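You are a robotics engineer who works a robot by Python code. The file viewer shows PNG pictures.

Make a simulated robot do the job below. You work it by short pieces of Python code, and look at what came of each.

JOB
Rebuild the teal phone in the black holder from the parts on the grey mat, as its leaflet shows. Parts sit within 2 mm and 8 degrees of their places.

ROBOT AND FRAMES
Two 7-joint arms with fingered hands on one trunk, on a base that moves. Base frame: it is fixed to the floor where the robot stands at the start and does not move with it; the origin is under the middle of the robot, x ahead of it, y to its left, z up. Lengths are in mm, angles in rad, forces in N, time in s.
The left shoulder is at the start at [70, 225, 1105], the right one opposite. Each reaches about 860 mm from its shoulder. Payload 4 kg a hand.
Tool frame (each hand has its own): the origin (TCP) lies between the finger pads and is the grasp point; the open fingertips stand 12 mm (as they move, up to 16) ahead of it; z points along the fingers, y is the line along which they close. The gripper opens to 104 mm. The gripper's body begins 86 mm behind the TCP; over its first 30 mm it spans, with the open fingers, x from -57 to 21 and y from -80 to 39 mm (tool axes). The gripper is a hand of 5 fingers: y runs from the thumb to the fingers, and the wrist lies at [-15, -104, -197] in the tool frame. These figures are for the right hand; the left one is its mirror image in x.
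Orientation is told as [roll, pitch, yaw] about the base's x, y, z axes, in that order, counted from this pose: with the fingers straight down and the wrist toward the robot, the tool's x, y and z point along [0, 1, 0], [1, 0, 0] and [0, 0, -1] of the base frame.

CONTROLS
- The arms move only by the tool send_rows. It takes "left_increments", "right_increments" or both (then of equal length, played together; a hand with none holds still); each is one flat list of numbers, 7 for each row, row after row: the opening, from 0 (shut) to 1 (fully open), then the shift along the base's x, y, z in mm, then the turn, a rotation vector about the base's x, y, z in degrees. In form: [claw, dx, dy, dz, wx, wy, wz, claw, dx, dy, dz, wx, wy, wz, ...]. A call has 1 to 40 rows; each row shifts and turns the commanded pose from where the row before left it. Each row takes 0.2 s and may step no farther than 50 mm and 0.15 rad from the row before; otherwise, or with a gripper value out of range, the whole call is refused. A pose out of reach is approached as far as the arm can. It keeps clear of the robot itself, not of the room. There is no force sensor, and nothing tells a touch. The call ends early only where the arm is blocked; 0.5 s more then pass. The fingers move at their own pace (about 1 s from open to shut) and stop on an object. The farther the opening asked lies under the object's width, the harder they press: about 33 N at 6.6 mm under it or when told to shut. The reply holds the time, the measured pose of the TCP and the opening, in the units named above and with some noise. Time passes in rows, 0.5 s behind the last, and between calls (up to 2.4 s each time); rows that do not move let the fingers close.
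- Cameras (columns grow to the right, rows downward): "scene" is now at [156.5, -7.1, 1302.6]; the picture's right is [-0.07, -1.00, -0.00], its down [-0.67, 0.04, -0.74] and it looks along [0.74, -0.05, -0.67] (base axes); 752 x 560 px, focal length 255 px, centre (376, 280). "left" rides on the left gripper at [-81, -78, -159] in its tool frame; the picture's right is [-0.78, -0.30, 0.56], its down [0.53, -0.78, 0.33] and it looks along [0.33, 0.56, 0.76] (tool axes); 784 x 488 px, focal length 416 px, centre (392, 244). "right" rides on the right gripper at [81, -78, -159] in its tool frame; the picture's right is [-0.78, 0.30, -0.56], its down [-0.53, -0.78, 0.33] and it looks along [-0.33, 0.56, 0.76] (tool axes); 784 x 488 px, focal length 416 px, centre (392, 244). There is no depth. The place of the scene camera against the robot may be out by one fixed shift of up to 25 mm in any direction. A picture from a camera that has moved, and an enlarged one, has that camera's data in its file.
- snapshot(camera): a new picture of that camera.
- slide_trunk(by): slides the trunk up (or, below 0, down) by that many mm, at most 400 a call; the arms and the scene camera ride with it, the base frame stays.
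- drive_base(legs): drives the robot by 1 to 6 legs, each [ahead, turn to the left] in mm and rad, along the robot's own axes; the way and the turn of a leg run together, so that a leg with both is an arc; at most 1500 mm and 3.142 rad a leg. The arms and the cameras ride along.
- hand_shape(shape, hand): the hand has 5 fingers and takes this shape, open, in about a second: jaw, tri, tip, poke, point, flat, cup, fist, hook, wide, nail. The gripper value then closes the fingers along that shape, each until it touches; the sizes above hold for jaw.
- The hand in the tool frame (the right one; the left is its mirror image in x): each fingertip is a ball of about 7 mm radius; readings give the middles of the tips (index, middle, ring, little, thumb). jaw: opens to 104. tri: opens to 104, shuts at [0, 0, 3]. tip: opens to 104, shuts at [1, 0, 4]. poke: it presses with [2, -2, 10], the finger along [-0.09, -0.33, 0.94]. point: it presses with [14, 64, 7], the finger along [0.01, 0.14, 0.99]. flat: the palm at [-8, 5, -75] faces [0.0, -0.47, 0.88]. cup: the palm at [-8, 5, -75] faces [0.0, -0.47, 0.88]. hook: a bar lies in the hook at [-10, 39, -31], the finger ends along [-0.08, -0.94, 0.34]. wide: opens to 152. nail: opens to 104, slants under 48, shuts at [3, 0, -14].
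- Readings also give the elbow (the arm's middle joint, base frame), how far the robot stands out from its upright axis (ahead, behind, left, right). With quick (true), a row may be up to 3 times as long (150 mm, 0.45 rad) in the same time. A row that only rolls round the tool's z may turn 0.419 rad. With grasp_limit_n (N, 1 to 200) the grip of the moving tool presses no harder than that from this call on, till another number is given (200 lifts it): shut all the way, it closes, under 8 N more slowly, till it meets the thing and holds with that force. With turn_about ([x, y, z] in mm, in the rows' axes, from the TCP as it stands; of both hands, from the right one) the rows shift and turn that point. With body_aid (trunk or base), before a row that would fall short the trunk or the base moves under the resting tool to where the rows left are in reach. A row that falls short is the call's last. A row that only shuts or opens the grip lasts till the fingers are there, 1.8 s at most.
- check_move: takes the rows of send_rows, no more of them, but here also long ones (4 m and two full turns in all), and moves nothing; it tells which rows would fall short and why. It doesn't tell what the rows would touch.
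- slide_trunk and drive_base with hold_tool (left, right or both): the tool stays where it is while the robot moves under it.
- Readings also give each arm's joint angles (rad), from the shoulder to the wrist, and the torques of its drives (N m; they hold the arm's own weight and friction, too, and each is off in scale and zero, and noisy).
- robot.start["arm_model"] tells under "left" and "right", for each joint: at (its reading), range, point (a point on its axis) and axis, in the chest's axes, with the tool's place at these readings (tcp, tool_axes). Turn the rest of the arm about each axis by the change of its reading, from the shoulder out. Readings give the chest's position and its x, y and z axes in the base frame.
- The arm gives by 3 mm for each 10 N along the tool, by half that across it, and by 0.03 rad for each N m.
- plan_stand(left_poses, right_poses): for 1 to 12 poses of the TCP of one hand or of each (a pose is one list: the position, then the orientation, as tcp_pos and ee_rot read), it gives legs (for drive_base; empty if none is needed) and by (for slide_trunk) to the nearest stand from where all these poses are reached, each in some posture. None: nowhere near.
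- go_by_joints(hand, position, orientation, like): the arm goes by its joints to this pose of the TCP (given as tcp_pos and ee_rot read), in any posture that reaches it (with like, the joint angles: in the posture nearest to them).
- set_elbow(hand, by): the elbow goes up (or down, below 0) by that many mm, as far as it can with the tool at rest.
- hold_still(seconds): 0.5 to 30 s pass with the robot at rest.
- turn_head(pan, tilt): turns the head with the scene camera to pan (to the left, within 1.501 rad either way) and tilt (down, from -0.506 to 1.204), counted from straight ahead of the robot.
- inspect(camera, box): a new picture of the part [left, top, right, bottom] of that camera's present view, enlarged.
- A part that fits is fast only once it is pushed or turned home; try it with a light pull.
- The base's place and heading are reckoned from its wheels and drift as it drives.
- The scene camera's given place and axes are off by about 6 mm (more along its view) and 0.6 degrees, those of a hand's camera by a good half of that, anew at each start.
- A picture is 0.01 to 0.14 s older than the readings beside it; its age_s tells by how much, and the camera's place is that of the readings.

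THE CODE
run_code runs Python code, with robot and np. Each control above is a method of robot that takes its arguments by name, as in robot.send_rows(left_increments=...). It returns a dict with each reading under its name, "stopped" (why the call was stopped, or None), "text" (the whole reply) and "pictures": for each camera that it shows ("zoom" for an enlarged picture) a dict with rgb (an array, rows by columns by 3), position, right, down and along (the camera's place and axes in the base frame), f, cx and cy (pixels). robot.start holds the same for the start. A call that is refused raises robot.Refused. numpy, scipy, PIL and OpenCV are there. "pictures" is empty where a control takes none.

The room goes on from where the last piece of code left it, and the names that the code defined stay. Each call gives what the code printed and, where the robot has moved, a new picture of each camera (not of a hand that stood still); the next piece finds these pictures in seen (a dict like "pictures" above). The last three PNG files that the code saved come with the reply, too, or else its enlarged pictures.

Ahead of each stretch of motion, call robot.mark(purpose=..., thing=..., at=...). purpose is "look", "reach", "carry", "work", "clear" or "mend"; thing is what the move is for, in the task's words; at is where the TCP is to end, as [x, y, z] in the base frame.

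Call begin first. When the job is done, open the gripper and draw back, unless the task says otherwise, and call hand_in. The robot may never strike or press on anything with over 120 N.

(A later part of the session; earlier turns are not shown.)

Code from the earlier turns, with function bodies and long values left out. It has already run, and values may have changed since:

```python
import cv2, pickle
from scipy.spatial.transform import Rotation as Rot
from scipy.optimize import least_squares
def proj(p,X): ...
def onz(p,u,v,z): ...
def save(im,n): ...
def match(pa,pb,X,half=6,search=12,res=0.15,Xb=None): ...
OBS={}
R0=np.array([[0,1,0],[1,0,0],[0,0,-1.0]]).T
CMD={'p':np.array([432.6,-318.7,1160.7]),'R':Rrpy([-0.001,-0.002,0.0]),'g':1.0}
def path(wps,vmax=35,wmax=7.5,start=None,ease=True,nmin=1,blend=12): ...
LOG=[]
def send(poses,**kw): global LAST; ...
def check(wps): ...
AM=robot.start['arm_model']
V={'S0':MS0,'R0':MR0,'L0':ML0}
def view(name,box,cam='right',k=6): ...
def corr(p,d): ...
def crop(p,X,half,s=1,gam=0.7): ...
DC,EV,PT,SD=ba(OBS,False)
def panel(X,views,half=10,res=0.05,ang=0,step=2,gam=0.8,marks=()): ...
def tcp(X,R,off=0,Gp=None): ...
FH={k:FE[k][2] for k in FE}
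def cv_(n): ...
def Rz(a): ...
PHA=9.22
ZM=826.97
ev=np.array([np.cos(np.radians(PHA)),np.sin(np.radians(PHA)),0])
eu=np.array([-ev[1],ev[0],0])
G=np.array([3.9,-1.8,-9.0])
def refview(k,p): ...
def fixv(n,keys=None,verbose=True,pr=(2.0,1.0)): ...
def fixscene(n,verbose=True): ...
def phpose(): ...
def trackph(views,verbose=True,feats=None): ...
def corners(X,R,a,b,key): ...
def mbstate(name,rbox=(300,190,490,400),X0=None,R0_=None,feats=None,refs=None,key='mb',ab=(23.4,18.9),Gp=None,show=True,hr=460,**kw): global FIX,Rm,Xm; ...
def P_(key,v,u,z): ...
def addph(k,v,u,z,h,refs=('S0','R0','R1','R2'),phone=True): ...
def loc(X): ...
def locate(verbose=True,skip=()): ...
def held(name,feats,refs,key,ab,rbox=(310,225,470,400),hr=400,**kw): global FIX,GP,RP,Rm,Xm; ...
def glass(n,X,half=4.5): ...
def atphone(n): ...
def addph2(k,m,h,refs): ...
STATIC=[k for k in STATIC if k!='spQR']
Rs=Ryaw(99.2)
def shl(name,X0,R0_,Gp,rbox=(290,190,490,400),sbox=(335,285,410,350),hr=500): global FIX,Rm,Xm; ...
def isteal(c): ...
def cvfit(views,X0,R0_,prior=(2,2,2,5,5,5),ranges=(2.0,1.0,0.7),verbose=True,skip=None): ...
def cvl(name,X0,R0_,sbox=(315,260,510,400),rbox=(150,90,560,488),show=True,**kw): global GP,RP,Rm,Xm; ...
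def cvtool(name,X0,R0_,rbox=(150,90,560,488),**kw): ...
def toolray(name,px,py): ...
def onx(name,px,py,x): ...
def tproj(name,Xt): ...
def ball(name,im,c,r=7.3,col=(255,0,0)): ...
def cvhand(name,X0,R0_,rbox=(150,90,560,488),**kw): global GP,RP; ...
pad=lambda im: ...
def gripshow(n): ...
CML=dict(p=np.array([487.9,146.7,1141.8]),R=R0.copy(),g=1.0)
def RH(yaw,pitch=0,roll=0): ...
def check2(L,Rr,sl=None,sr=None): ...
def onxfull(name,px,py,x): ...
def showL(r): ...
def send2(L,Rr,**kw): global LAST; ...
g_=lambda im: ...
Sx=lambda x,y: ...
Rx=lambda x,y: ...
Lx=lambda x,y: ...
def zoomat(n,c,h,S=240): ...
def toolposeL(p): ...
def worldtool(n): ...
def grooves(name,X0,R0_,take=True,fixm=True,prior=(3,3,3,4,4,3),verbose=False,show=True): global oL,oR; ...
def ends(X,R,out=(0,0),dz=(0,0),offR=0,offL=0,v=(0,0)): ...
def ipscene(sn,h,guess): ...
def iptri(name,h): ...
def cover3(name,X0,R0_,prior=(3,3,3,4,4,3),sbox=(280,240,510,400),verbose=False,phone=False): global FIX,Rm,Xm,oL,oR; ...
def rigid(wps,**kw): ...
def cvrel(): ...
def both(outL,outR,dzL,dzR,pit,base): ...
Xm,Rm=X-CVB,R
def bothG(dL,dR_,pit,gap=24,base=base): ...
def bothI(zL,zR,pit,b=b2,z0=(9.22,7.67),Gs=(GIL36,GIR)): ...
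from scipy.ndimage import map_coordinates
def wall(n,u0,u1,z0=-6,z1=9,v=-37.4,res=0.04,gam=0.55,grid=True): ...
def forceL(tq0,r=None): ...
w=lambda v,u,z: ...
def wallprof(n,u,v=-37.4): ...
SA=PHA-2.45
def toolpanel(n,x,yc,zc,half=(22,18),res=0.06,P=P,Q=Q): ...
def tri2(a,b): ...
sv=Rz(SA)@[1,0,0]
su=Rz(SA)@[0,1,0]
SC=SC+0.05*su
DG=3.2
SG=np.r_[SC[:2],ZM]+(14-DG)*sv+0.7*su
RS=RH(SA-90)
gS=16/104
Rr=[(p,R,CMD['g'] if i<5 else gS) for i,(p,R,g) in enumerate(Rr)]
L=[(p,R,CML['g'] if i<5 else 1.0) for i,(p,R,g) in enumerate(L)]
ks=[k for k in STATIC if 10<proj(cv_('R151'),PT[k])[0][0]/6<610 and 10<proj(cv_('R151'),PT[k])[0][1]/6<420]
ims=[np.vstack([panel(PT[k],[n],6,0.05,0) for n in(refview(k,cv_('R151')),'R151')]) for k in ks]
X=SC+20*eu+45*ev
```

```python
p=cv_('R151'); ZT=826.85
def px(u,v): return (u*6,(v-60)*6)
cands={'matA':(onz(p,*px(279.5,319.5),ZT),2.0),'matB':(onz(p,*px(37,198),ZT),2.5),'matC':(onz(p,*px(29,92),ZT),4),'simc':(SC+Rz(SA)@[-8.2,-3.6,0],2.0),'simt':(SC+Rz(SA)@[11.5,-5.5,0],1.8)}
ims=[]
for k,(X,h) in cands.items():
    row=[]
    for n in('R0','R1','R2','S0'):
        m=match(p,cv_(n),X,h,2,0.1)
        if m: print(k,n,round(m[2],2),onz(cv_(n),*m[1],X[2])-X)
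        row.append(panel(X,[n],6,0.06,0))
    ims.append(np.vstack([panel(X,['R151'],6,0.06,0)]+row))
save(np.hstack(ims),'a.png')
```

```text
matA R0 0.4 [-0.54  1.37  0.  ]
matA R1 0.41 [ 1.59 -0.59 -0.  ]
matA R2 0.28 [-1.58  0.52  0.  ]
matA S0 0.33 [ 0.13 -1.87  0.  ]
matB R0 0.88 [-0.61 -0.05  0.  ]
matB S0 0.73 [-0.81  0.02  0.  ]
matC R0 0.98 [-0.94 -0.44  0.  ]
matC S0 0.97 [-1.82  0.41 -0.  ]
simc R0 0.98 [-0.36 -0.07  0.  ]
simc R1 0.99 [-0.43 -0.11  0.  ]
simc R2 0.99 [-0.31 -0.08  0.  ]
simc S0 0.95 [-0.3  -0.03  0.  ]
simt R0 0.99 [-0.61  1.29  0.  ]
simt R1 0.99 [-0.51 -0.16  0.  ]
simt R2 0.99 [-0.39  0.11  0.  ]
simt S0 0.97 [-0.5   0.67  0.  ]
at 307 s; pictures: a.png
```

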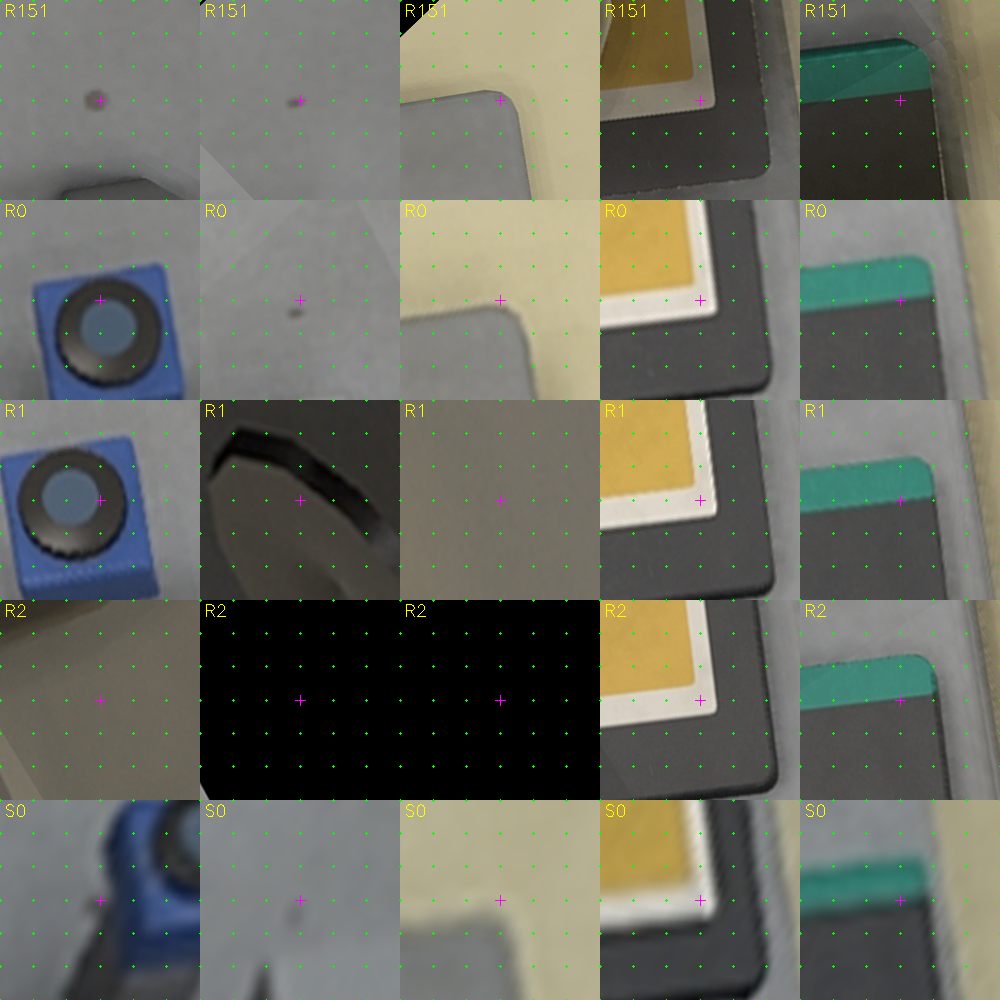

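```python
p=cv_('R151')
for k,d in(('matB',[-0.7,0,0]),('simc',[-0.36,-0.08,0]),('matC',[-1.0,-0.2,0])):
    X,h=cands[k]; PT[k]=X+d; FH[k]=h; OBS[k]={'R151c':proj(p,X)[0]}
V['R151c']=V['R151']; EV['R151c']=EV['R151'].copy()
keys=['spot8','matB','simc','matC']
def fixman(n,pairs,pr=(3,2.5)):
    EV.pop(n,None); p0=cv_(n); Xs=np.array([a for a,b in pairs]); U=np.array([b for a,b in pairs]); sc=np.array([1e-3]*3+[1]*3)
    s=least_squares(lambda x:np.r_[((proj(corr(p0,x*sc),Xs)-U)/1.0).ravel(),x[:3]/pr[0],x[3:]/pr[1]],np.zeros(6),loss='soft_l1'); EV[n]=s.x*sc; print(n,s.x,s.fun[:-6])
fixman('R151',[(PT['spot8'],proj(p,PT['spot8'])[0])]+[(PT[k],OBS[k]['R151c']) for k in keys[1:]]); EV['R151c']=EV['R151'].copy()
P,Q=worldtool('R151'); Xg=P+Q@G; OFF=Xg-(CMD['p']+CMD['R']@G)
print('G',Xg,'rel',Rz(SA).T@(Xg-SG),'off',OFF,'rpy',np.degrees(Rot.from_matrix(Q@R0.T).as_euler('xyz')),SA-90)
# the nail tips in the hand, to see where the middle between them is
def toolxy(n,z,P,Q,half=(14,22),res=0.04):
    p=cv_(n); xs=np.arange(4+half[0],4-half[0],-res); ys=np.arange(-half[1],half[1],res); Y,X=np.meshgrid(ys,xs)
    W=P+np.stack([X.ravel(),Y.ravel(),np.full(Y.size,z)],1)@Q.T; uv=proj(p,W)-0.5
    im=np.stack([map_coordinates(p['rgb'][...,c].astype(float),[uv[:,1],uv[:,0]],order=1) for c in range(3)],-1).reshape(*Y.shape,3)
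    im=(255*(im/255.)**0.55).astype(np.uint8).copy()
    for y in np.arange(-20,21,2):
        for x in np.arange(-8,17,2): cv2.drawMarker(im,(int((y-ys[0])/res),int((xs[0]-x)/res)),(0,255,0) if y else (255,0,255),cv2.MARKER_CROSS,5,1)
        cv2.putText(im,'%d'%y,(int((y-ys[0])/res),14),0,0.4,(255,255,0),1)
    for x in np.arange(-8,17,2): cv2.putText(im,'%d'%x,(2,int((xs[0]-x)/res)),0,0.4,(255,255,0),1)
    return im
save(np.vstack([toolxy(n,-8.8,P,Q) for n in('R151','S151')]),'a.png')
```

```text
R151 [-0.01  0.63  0.07  0.63  1.05  0.32] [-0.21  0.01 -5.89  0.51  0.34 -0.46  2.9  -0.18]
G [ 573.37 -259.19  833.2 ] rel [-2.32  1.31  6.23] off [-2.47  1.01 -1.77] rpy [  0.1   -0.28 -82.78] -82.77306985025854
at 307 s; pictures: a.png
```

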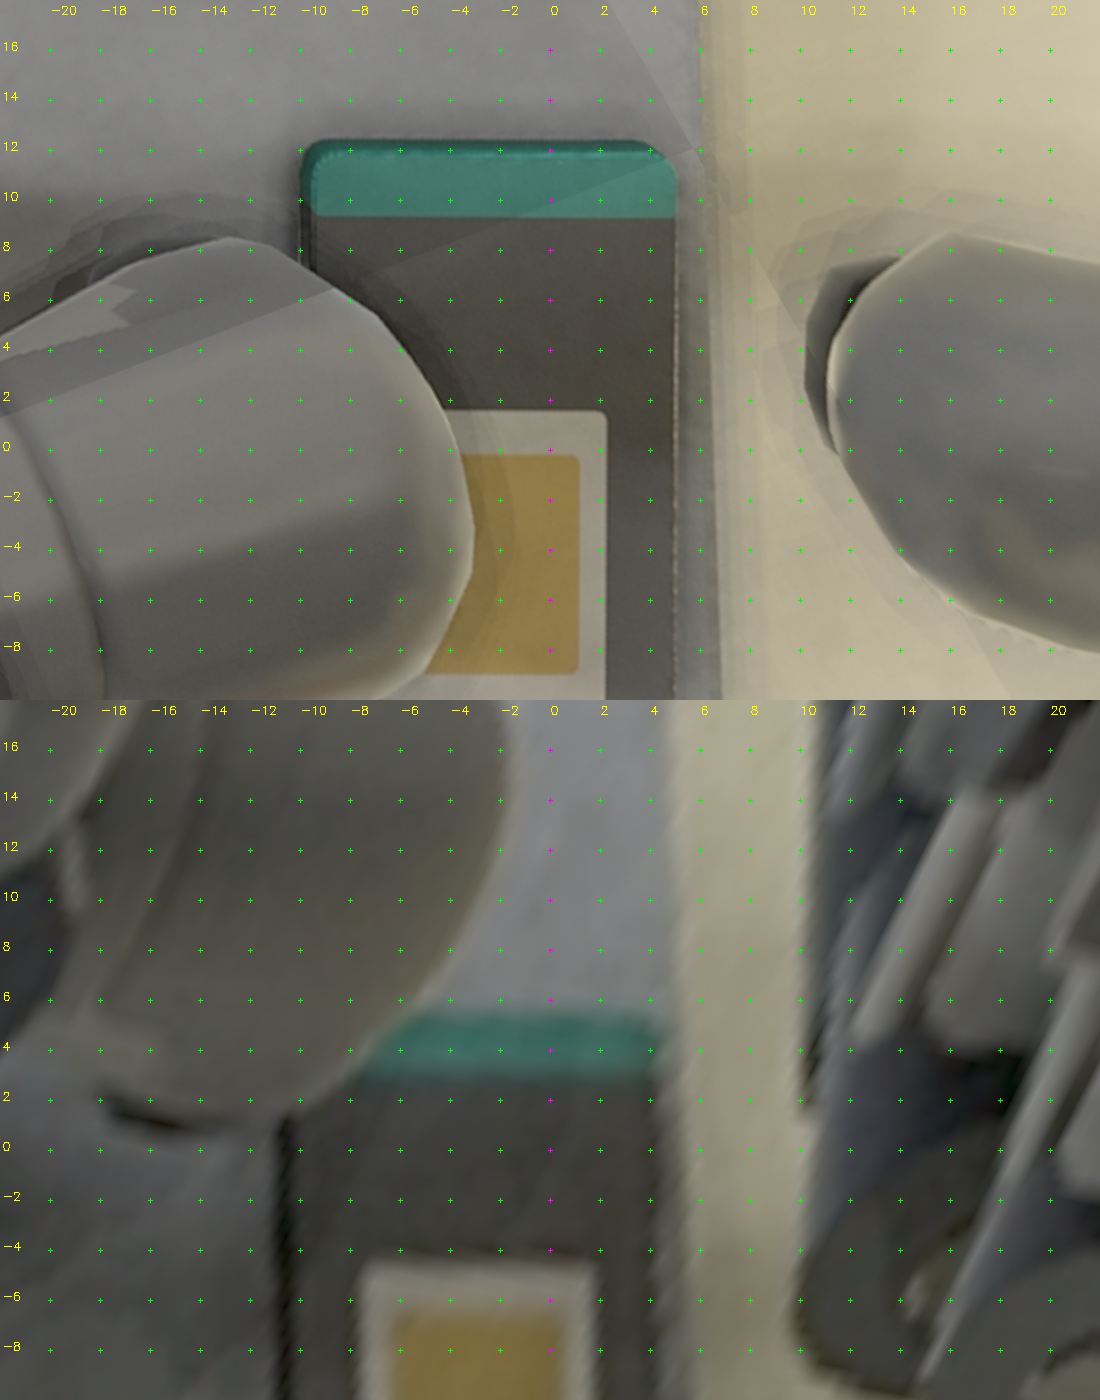

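```python
SG=np.r_[SC[:2],ZM]+(14-DG)*sv+1.9*su
gS=13/104
ps=[(tcp(SG+d,RS,OFF),RS,gS) for d in(-1.2*sv+[0,0,5.6],0.1*sv+[0,0,4.4],0.15*sv+[0,0,2.8],[0,0,1.1],[0,0,-0.2])]
robot.mark(purpose="reach",thing="SIM tray",at=[float(x) for x in ps[-1][0]])
send(ps)
def fixsim(n):
    view(n,[0,60,620,488]); fixv(n,['spot8','matB','simc','matC'],pr=(3,2.5))
    P,Q=worldtool(n); Xg=P+Q@G; o=Xg-(CMD['p']+CMD['R']@G)
    print('G',Xg,'rel',Rz(SA).T@(Xg-SG),'off',o,'rpy',np.degrees(Rot.from_matrix(Q@R0.T).as_euler('xyz'))); return P,Q,o
for k in('matB','simc','matC'): OBS[k]={'R151c':proj(cv_('R151c'),PT[k])[0]}
P,Q,OFF=fixsim('R152')
view('S152',[420,255,510,345],'scene'); FIX=[k for k in STATIC if k!='sim']; EV['S152']=EV['S151'].copy()
save(np.vstack([toolxy(n,-8.8,P,Q) for n in('R152','S152')]),'a.png')
```

```text
t 308.1 tcp [573.9, -261.2, 818.6] err [-0.61  1.09 -0.94] rpy [ -0.06  -0.17 -82.79] gap 13.2 tips [  3.   14.5 -13.3] [  2.8 -15.3 -14.9] stop None
   q [1.499, 0.593, -1.74, 1.532, 1.077, -1.84, 2.381] tq [17.51, 0.19, 5.51, 0.76, -0.72, -0.56, -0.15] elbow [351.6, -394.0, 1081.6] chest [-0.7, 0.0, 1104.6]
R152 marks ['matB', 'simc', 'matC'] x [ 1.17  0.44 -0.1   1.29  1.07  0.06] rms 0.39
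G [ 575.62 -258.71  826.87] rel [-0.03  0.3  -0.1 ] off [-2.53  1.3  -1.67] rpy [  0.05  -0.17 -82.68]
at 308 s; pictures: scene, right, a.png
```

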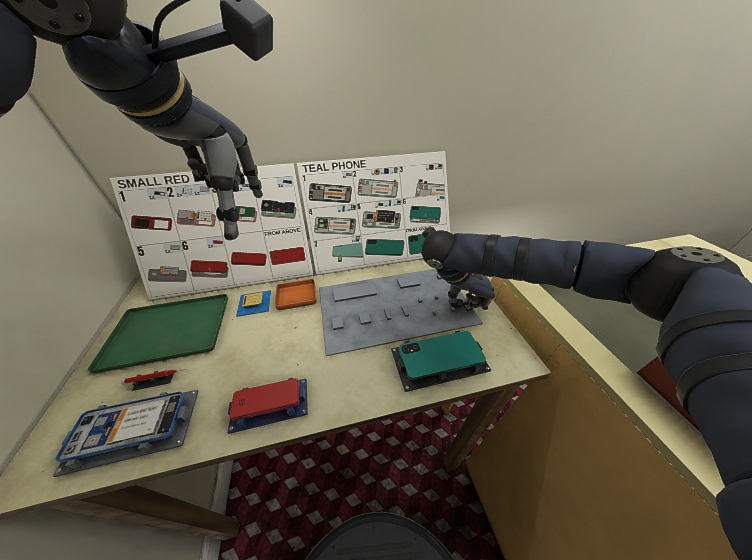

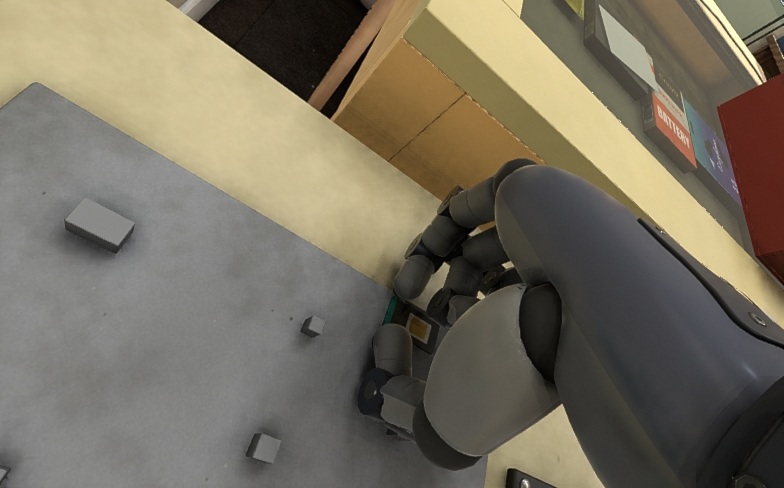

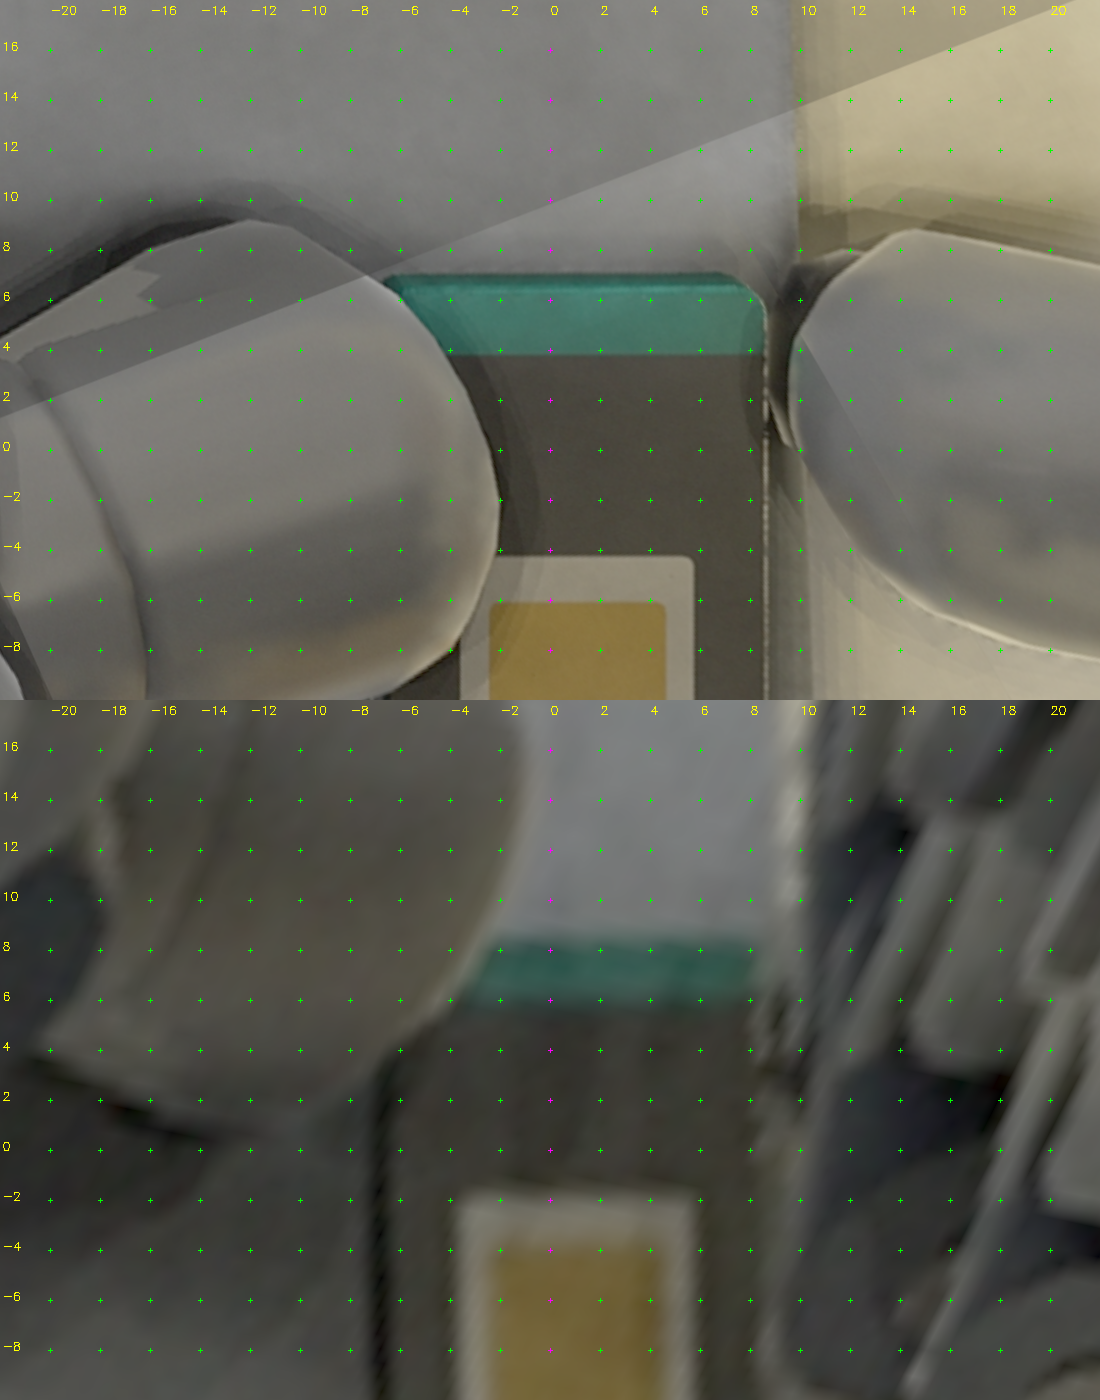

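```python
p0=CMD['p'].copy()
ps=[(p0,RS,0.0),(p0+[0,0,3],RS,0.0),(p0+[0,0,10],RS,0.0),(p0+[0,0,17],RS,0.0)]
robot.mark(purpose="carry",thing="SIM tray",at=[float(x) for x in ps[-1][0]])
send(ps,grasp_limit_n=5)
view('R153',[0,60,620,488]); fixv('R153',['spot8','matB','matC'],pr=(3,2.5)); P,Q=worldtool('R153')
view('S153',[345,255,510,400],'scene'); fixscene('S153',True)
save(np.vstack([toolxy(n,-10.5,P,Q,half=(28,22),res=0.06) for n in('R153','S153')]),'a.png')
```

```text
t 309.4 tcp [574.2, -260.6, 835.8] err [-0.31  1.69 -0.74] rpy [ -0.06  -0.17 -82.79] gap 10.6 tips [  2.9  11.4 -13.9] [  3.3 -14.1 -15.1] stop None
   q [1.522, 0.602, -1.721, 1.55, 1.093, -1.871, 2.37] tq [18.21, -0.9, 5.99, 0.58, -0.63, -0.72, -0.14] elbow [352.0, -393.6, 1088.4] chest [-0.6, 0.0, 1104.6]
R153 marks ['matB', 'matC'] x [-1.19  0.76  0.94  0.94  1.73  0.48] rms 0.11
S153 marks ['spot2', 'spot3', 'spot6', 'spot8', 'spot9', 'scrNR'] x [ 0.14  0.15  0.08 -0.18  0.08 -0.04] rms 0.45
at 309 s; pictures: scene, right, a.png
```

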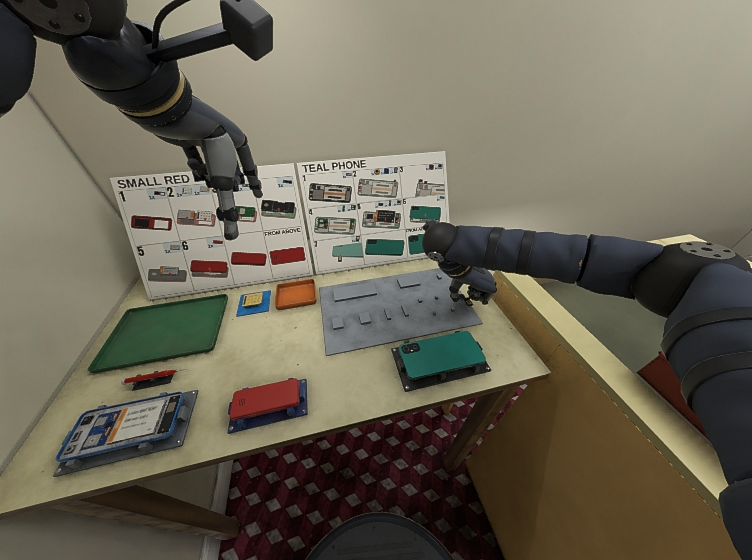

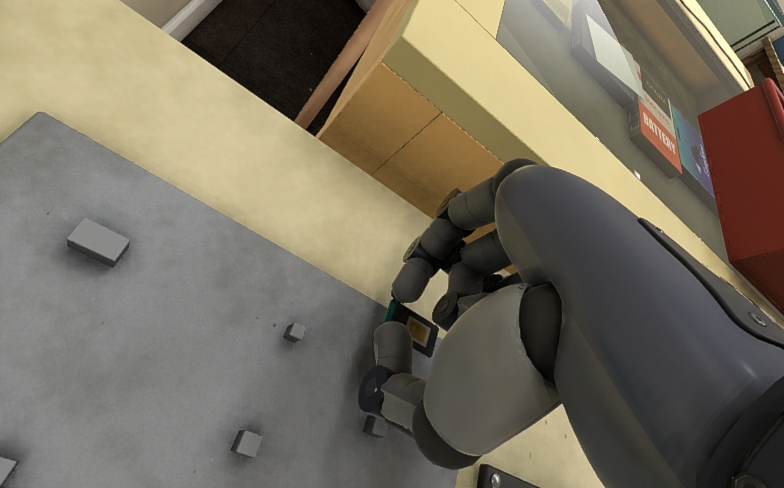

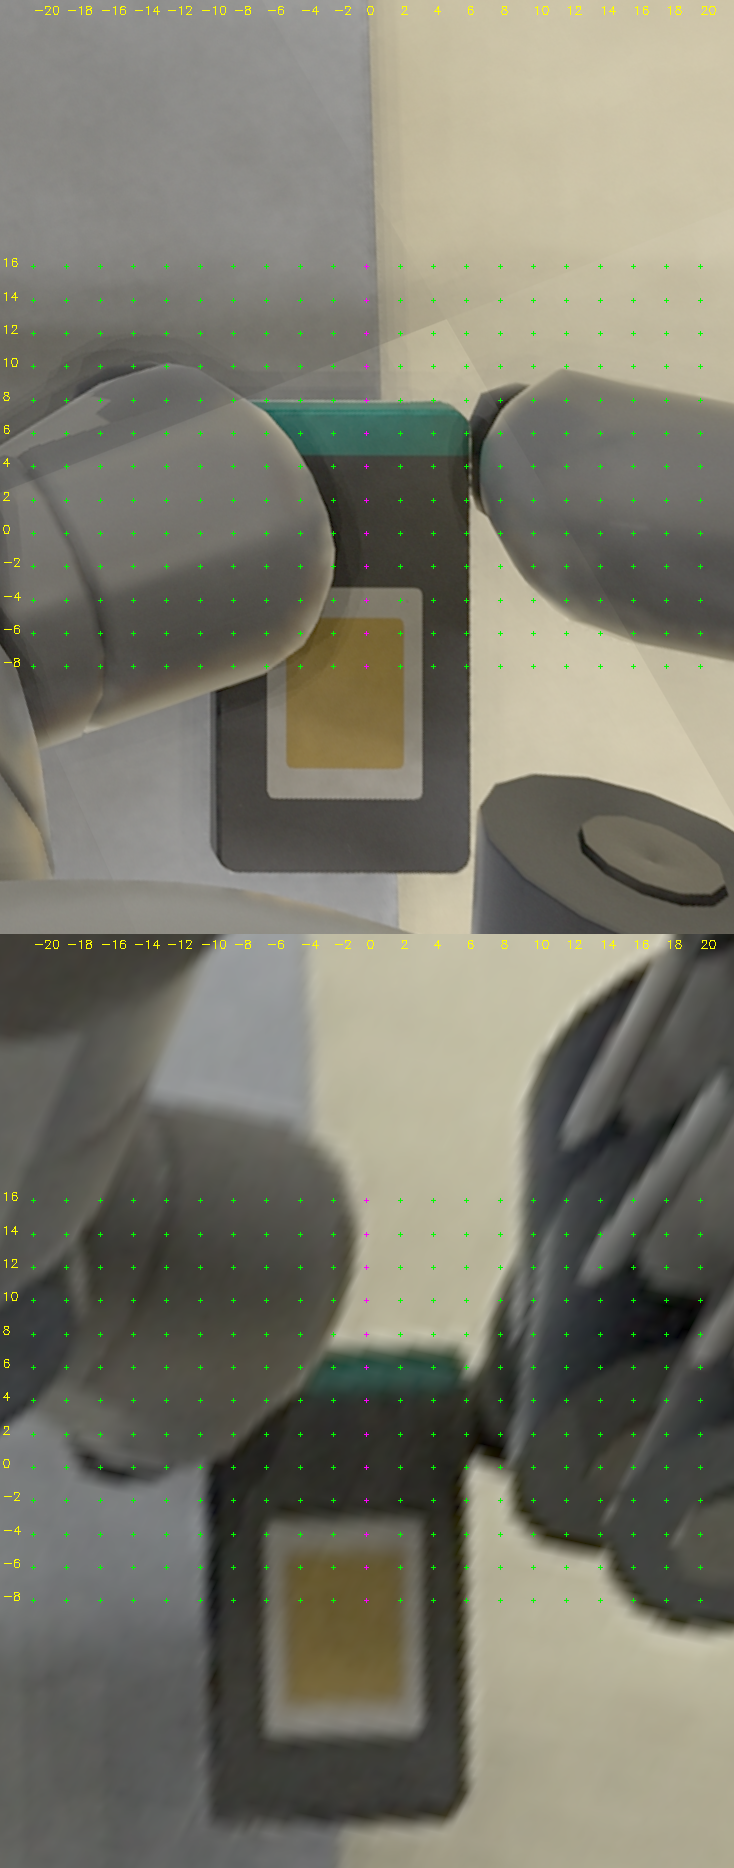

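```python
SE=[]  # (point, normal (towards the darker side), channel weights, group)
wl=np.array([.3,.4,.3]); wb=np.array([0,0,1.]); wg=np.array([-1,1,0.])
for y in np.arange(-3.5,3.6,1): SE+=[((3.59,y),(1,0),wl,'card'),((-9.21,y),(-1,0),wl,'card')]
for x in np.arange(-8,2.6,1.5): SE+=[((x,4.61),(0,1),wl,'card'),((x,-4.61),(0,-1),wl,'card')]
for y in np.arange(-2.5,2.6,1): SE+=[((1.69,y),(-1,0),wb,'gold'),((-7.33,y),(1,0),wb,'gold')]
for x in np.arange(-6.3,1,1.2): SE+=[((x,3.52),(0,-1),wb,'gold'),((x,-3.52),(0,1),wb,'gold')]
for y in np.arange(-6,6.1,1): SE+=[((11.53,y),(-1,0),wg,'teal')]
def simfit(views,X0,R0_,prior=(2,2,2,5,5,5),ranges=(0.9,0.5,0.35),verbose=True,SEs=None):
    x=np.zeros(6+2*len(views)); pose=lambda x:(X0+x[:3],Rot.from_rotvec(np.radians(x[3:6])).as_matrix()@R0_)
    cams=[cv_(n) for n in views]; ims=[(p['rgb'].astype(np.float32)/255)**1.6 for p in cams]
    for sr in ranges:
        X,R=pose(x); eo=[]
        for vi,p in enumerate(cams):
            mpp=((X-p['position'])@p['along'])/p['f']; s2=sr+mpp*1.2; ss=np.arange(-s2,s2,0.02)
            for m,nn,w,g in SEs or SE:
                m=np.r_[m,0.];nn=np.r_[nn,0.]; t=np.array([-nn[1],nn[0],0]); pr=0
                for k in(-.45,-.15,.15,.45):
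                    uv=proj(p,X+(m+k*t+ss[:,None]*nn)@R.T)-0.5
                    pr=pr+np.stack([map_coordinates(ims[vi][...,c],[uv[:,1],uv[:,0]],order=1) for c in range(3)],-1)/4
                f=pr@w; d=-np.gradient(cv2.GaussianBlur(f[:,None],(0,0),max(1.5,0.5*mpp/0.02))[:,0]); j=np.argmax(d)
                hi,lo=f[:j].max() if j else 0,f[j:].min()
                if j<3 or j>len(ss)-4 or hi-lo<0.3*abs(hi) or hi-lo<0.01: continue
                wd=int((0.08+1.0*mpp)/0.02); sl=slice(max(0,j-wd),j+wd+1); ww=np.clip(d[sl]-0.3*d[j],0,None); s0=(ss[sl]*ww).sum()/ww.sum()
                e=proj(p,X+R@(m+s0*nn))[0]; tt=proj(p,X+R@(m+s0*nn+t))[0]-e; tt/=np.linalg.norm(tt)
                eo.append((vi,m,nn,e,np.array([-tt[1],tt[0]]),mpp,g))
        def rs(x):
            X,R=pose(x)
            return np.r_[x[:6]/np.array(prior),x[6:]/0.1,[(proj(cams[vi],X+R@(m+nn*(x[6+2*vi+(g=='gold')] if g!='teal' else 0)))[0]-e)@nr*mpp/(0.03+0.2*mpp) for vi,m,nn,e,nr,mpp,g in eo]]
        s=least_squares(rs,x,loss='cauchy',f_scale=1.0); x=s.x
    sd=np.sqrt(np.diag(np.linalg.pinv(s.jac.T@s.jac)))
    if verbose: print('sim edges',{n:{g:sum(1 for e in eo if e[0]==i and e[6]==g) for g in('card','gold','teal')} for i,n in enumerate(views)},'rms',np.sqrt(np.median(s.fun[len(x):]**2)).round(2),'sd',sd[:6],'bloom',x[6:])
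    return pose(x)
X,R=simfit(['R1','R2','S0'],SC,Rz(SA)); print(X-SC,np.degrees(Rot.from_matrix(Rz(SA).T@R).as_euler('xyz')))
X,R=simfit(['R152','S152'],SC,Rz(SA)); print(X-SC,np.degrees(Rot.from_matrix(Rz(SA).T@R).as_euler('xyz')))
TS=np.diag([1.,-1,-1]); P,Q=worldtool('R153')
X,R=simfit(['R153','S153'],P+Q@[-6.6,-1.3,-10.5],Q@TS)
SP=Q.T@(X-P); SR=Q.T@R; print('in tool',SP,np.degrees(Rot.from_matrix(TS@SR).as_euler('xyz')),'world',X,np.degrees(Rot.from_matrix(R).as_euler('xyz')))
```

```text
sim edges {'R1': {'card': 32, 'gold': 26, 'teal': 13}, 'R2': {'card': 32, 'gold': 26, 'teal': 10}, 'S0': {'card': 32, 'gold': 26, 'teal': 13}} rms 0.43 sd [0.02 0.01 0.03 0.47 0.19 0.14] bloom [ 0.01 -0.   -0.02 -0.02 -0.05 -0.06]
[ 0.11  0.04 -0.09] [-0.24 -0.08 -0.32]
sim edges {'R152': {'card': 30, 'gold': 26, 'teal': 12}, 'S152': {'card': 32, 'gold': 26, 'teal': 11}} rms 0.45 sd [0.01 0.02 0.02 0.34 0.11 0.19] bloom [-0.03 -0.03 -0.13 -0.15]
[0.06 0.22 0.06] [-0.33 -0.14  0.22]
sim edges {'R153': {'card': 26, 'gold': 23, 'teal': 10}, 'S153': {'card': 32, 'gold': 26, 'teal': 8}} rms 0.39 sd [0.01 0.02 0.02 0.36 0.12 0.2 ] bloom [-0.03 -0.02 -0.07 -0.08]
in tool [ -6.76  -1.36 -10.49] [-1.32 -0.31  0.31] world [ 564.6  -259.87  845.65] [-1.47 -0.33  7.6 ]
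at 309 s; pictures: none, as the robot has not moved
```

```python
view('S153p',[385,325,500,395],'scene'); fixv('S153p',['scrNL','post1','post2','scrNR','spot8','spot9'],pr=(1,0.5))
for u in(82,46,15,0,-15,-25): print(u,[ (n,np.round(wallprof(n,u),2)) for n in('L150','S150','S153','S153p','S146','L146')])
save(np.vstack([wall(n,46,78,-6,9,res=0.03) for n in('L150','S150','S153')]),'a.png')
a=crop(cv_('S153'),Xm,300,2.8,0.8)[0]; save(a[max(0,a.shape[0]//2-560):a.shape[0]//2+560],'b.png')
```

```text
S153p marks ['post2', 'scrNR', 'spot8'] x [-0.04 -0.03  0.12  0.02 -0.02  0.05] rms 0.21
82 [('L150', array([7.12, 0.84])), ('S150', array([ 6.68, -0.52])), ('S153', array([ 6.44, -0.6 ])), ('S153p', array([ 6.52, -0.6 ])), ('S146', array([ 4.64, -2.28])), ('L146', array([ 4.2 , -1.92]))]
46 [('L150', array([ 5.72, -1.16])), ('S150', array([ 6.04, -1.72])), ('S153', array([ 5.8 , -1.64])), ('S153p', array([ 5.92, -1.64])), ('S146', array([ 4.76, -2.64])), ('L146', array([ 4.4 , -2.32]))]
15 [('L150', array([ 4.64, -2.8 ])), ('S150', array([ 5.52, -2.72])), ('S153', array([ 5.32, -2.56])), ('S153p', array([ 5.4 , -2.52])), ('S146', array([ 5.28, -2.88])), ('L146', array([ 4.68, -2.64]))]
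0 [('L150', array([ 4.08, -3.68])), ('S150', array([ 5.32, -2.88])), ('S153', array([ 5.12, -3.04])), ('S153p', array([ 5.36, -2.96])), ('S146', array([ 5.44, -2.68])), ('L146', array([ 4.84, -2.84]))]
-15 [('L150', array([ 3.56, -4.48])), ('S150', array([ 4.96, -3.4 ])), ('S153', array([ 4.68, -3.44])), ('S153p', array([ 4.88, -3.44])), ('S146', array([ 5.6 , -2.84])), ('L146', array([ 4.96, -3.  ]))]
-25 [('L150', array([ 3.28, -5.08])), ('S150', array([ 4.72, -3.76])), ('S153', array([ 4.68, -3.84])), ('S153p', array([ 4.84, -3.72])), ('S146', array([ 5.44, -2.92])), ('L146', array([ 5.04, -3.12]))]
at 309 s; pictures: a.png, b.png
```

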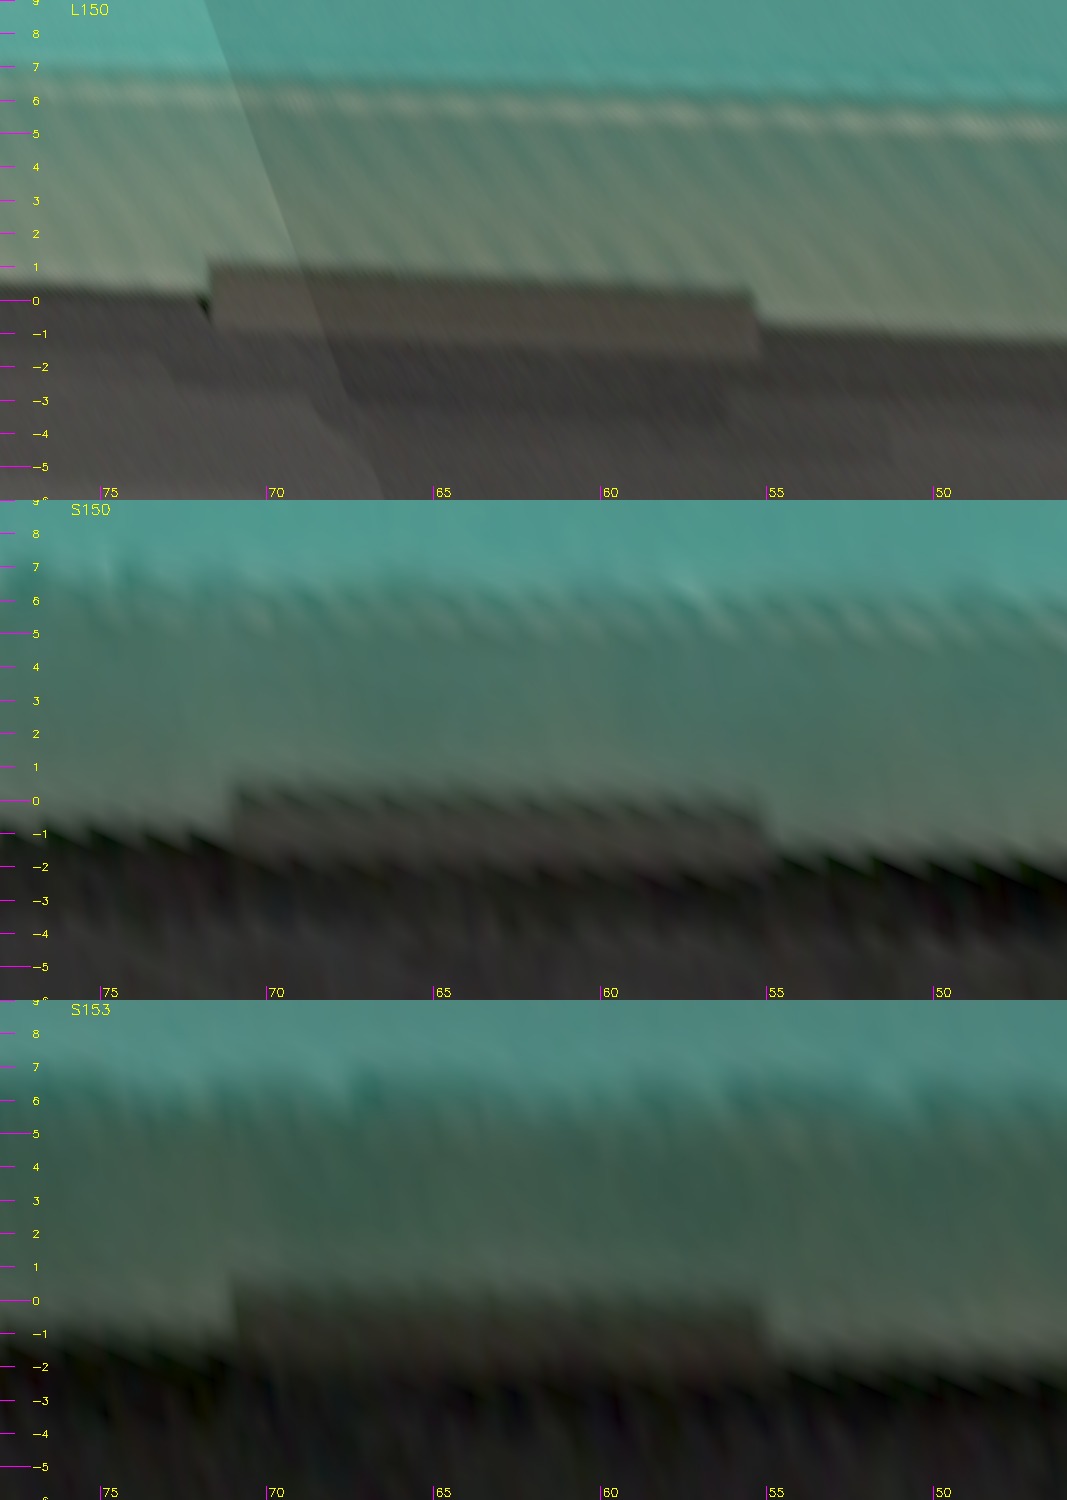

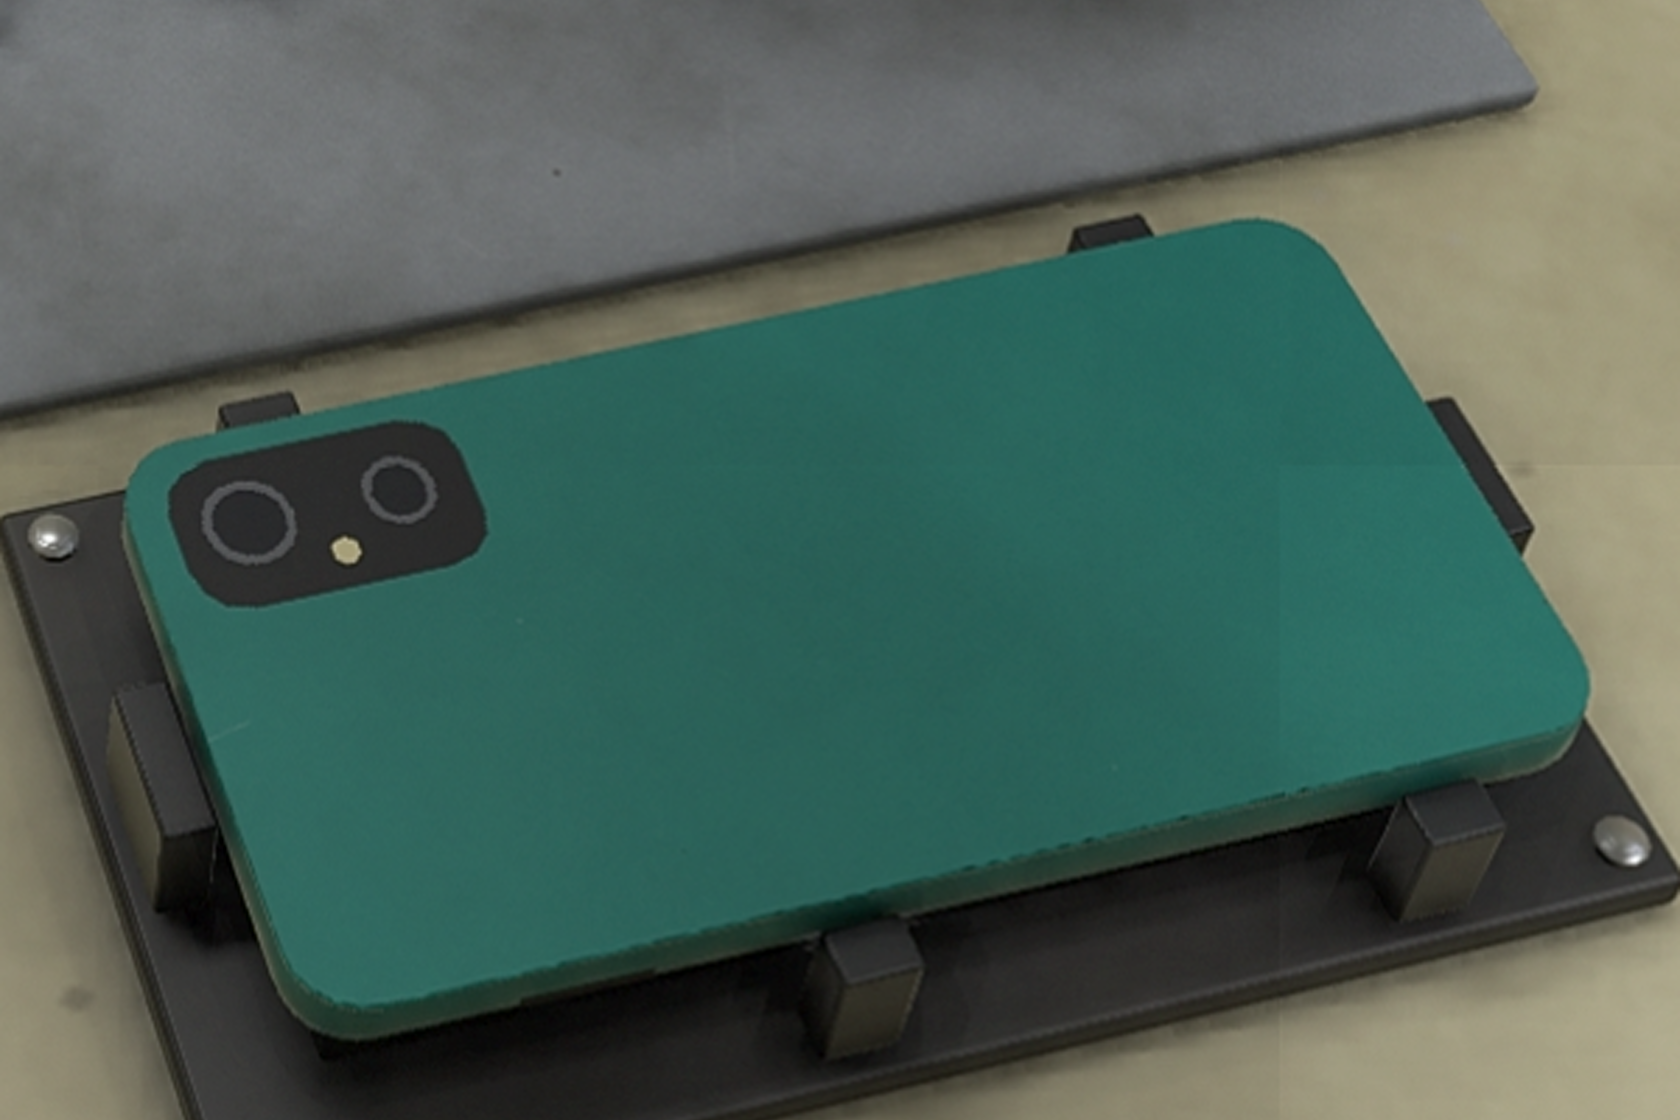

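```python
Xp,Rp=phpose()
def wpt(u,z,v=-37.4): return Xp+Rp@[v,u,z]
def triw(obs,z=None):
    A=np.zeros((3,3));B=np.zeros(3)
    for n,pt in obs:
        o=cv_(n)['position']; d=pt-o; d/=np.linalg.norm(d); M=np.eye(3)-np.outer(d,d); A+=M; B+=M@o
    if z is not None: A[2,2]+=100;B[2]+=100*z
    return Rp.T@(np.linalg.solve(A,B)-Xp)
for n in('L150','S150','L140','S140'): print(n,Rp.T@(cv_(n)['position']-Xp))
print(triw([('L150',wpt(71.75,1.1)),('S150',wpt(71.1,0.45))]),triw([('L150',wpt(55.4,0.28)),('S150',wpt(55.05,0.0))]))
print(triw([('L140',wpt(70.05,-1.55)),('S140',wpt(70.3,-1.9))]),triw([('L140',wpt(54.1,-1.65)),('S140',wpt(54.3,-2.0))]))
for n,a,b in(('L150',(71.75,1.1),(55.4,0.28)),('S150',(71.1,0.45),(55.05,0.0))): print(n,[triw([(n,wpt(*q))],z=Xp[2]-1.75) for q in(a,b)])
```

```text
L150 [-84.98 162.85 166.85]
S150 [-246.9   207.38  453.02]
L140 [-94.52 175.93 153.53]
S140 [-247.39  207.35  453.03]
[-36.88  70.76  -0.69] [-37.17  54.88  -0.52]
[-37.76  70.57  -0.86] [-37.69  54.56  -1.14]
L150 [array([-36.58,  70.18,  -1.75]), array([-36.82,  54.09,  -1.75])]
S150 [array([-36.38,  70.44,  -1.75]), array([-36.59,  54.46,  -1.75])]
at 309 s; pictures: none, as the robot has not moved
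```

```python
FA=PHA-0.87; fv=Rz(FA)@[1,0,0]; fu=Rz(FA)@[0,1,0]
SLOT=wpt(62.3,-2.05,-36.6)   # where the top of the tray passes the wall
RT=Rz(FA+180)
def simhand(dist,off,dz=0,du=0,Rt=None):
    Rt=RT if Rt is None else Rt
    X=SLOT-(dist+13.9)*fv+du*fu+[0,0,dz]; Qh=Rt@SR.T; return X-Qh@SP-off,Qh
SR=TS@Rot.from_euler('xyz',[-0.9,-0.3,0.3],degrees=True).as_matrix()
off=np.array([0.5,1.0,-1.7])
pe,Qe=simhand(5,off); pm,_=simhand(11,off)
p0=CMD['p']
wp=[(p0+[-8,6,30],RH(SA-90+14),0),(0.5*(p0+pm)+[0,0,40],RH(10),0),(pm+[4,-3,38],RH(90),0),(pm+[0,0,4],Qe,0),(pe,Qe,0)]
ps=path(wp,vmax=30,wmax=8.3,blend=8)
print(len(ps),pe,check(ps)[:200])
print(np.array([np.r_[Rp.T@(p+R@(SP+SR@[-13.9,0,0])+off-Xp)] for p,R,g in ps[-9:]]))
```

```text
30 [ 356.97 -120.35  834.44] every row is in reach
right fingertips at the last pose, as now bent (base frame): [[352.0, -107.0, 847.0], [365.0, -121.0, 887.0], [382.0, -121.0, 895.0], [393.0, -119.0, 901.0], [356.0, -133.0, 848.
[[-20.36  23.23  36.71]
 [-28.33  34.19  36.41]
 [-35.66  44.01  36.14]
 [-42.08  52.42  35.91]
 [-45.38  57.53  26.39]
 [-46.6   60.3   12.65]
 [-45.97  62.1    3.52]
 [-43.29  62.4   -0.92]
 [-41.6   62.38  -2.05]]
at 309 s; pictures: scene
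```

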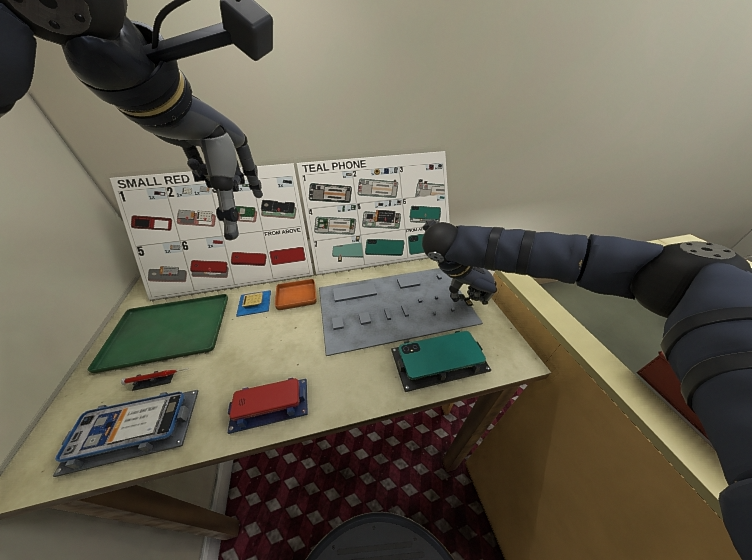

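```python
robot.mark(purpose="carry",thing="SIM tray to its slot",at=[float(x) for x in pe])
send(ps)
STATIC[:]=[k for k in STATIC if k!='sim']; FIX=STATIC
def simstate(name,verbose=True):
    global P,Q,OFF,Xs,Rs
    view('R'+name,[100,0,620,488]); fixv('R'+name,None,pr=(3,2.5)); P,Q=worldtool('R'+name)
    view('S'+name,[345,300,510,410],'scene'); fixv('S'+name,None,pr=(1,0.5))
    OFF=P+Q@SP-(CMD['p']+CMD['R']@SP)
    Xs,Rs=simfit(['R'+name,'S'+name],P+Q@SP,Q@SR)
    F=Rz(FA)
    for t,X,R in(('by hand',P+Q@SP,Q@SR),('seen',Xs,Rs)):
        print(t,'tip (v,u,z)',F.T@(X+R@[-13.9,0,0]-SLOT),'rpy',np.degrees(Rot.from_matrix(F.T@R@Rz(180)).as_euler('xyz')))
    print('in tool',Q.T@(Xs-P),'off',OFF)
simstate('154')
save(panel(SLOT-12*fv,['R154','S154'],(24,16),0.045,FA,step=2),'a.png')
```

```text
t 315.7 tcp [355.5, -117.5, 831.5] err [-1.47  2.85 -2.94] rpy [-0.17  0.97 98.49] gap 10.6 tips [  2.9  11.4 -13.9] [  3.3 -14.1 -15.1] stop None
   q [1.621, 0.995, -1.895, 2.21, 1.819, -0.798, -0.693] tq [11.76, -1.06, 5.65, 1.69, 0.14, 0.47, -0.07] elbow [267.1, -491.2, 1108.3] chest [-0.6, 0.0, 1104.9]
R154 marks ['spotA'] x [ 0.1   0.22  0.01  0.34 -0.15 -0.18] rms 0.0
S154 marks ['spot6', 'spot9', 'post2', 'scrNR'] x [ 0.07  0.02  0.4  -0.08 -0.07 -0.15] rms 0.24
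sim edges {'R154': {'card': 26, 'gold': 23, 'teal': 10}, 'S154': {'card': 19, 'gold': 16, 'teal': 12}} rms 0.49 sd [0.03 0.02 0.04 0.52 0.16 0.25] bloom [-0.01 -0.03 -0.05 -0.07]
by hand tip (v,u,z) [-6.03  2.57 -0.6 ] rpy [-0.03  0.17  0.01]
seen tip (v,u,z) [-5.42  3.16 -1.68] rpy [0.29 0.23 0.25]
in tool [-7.36 -0.8  -9.43] off [-0.91  3.38 -2.26]
at 316 s; pictures: scene, right, a.png
```

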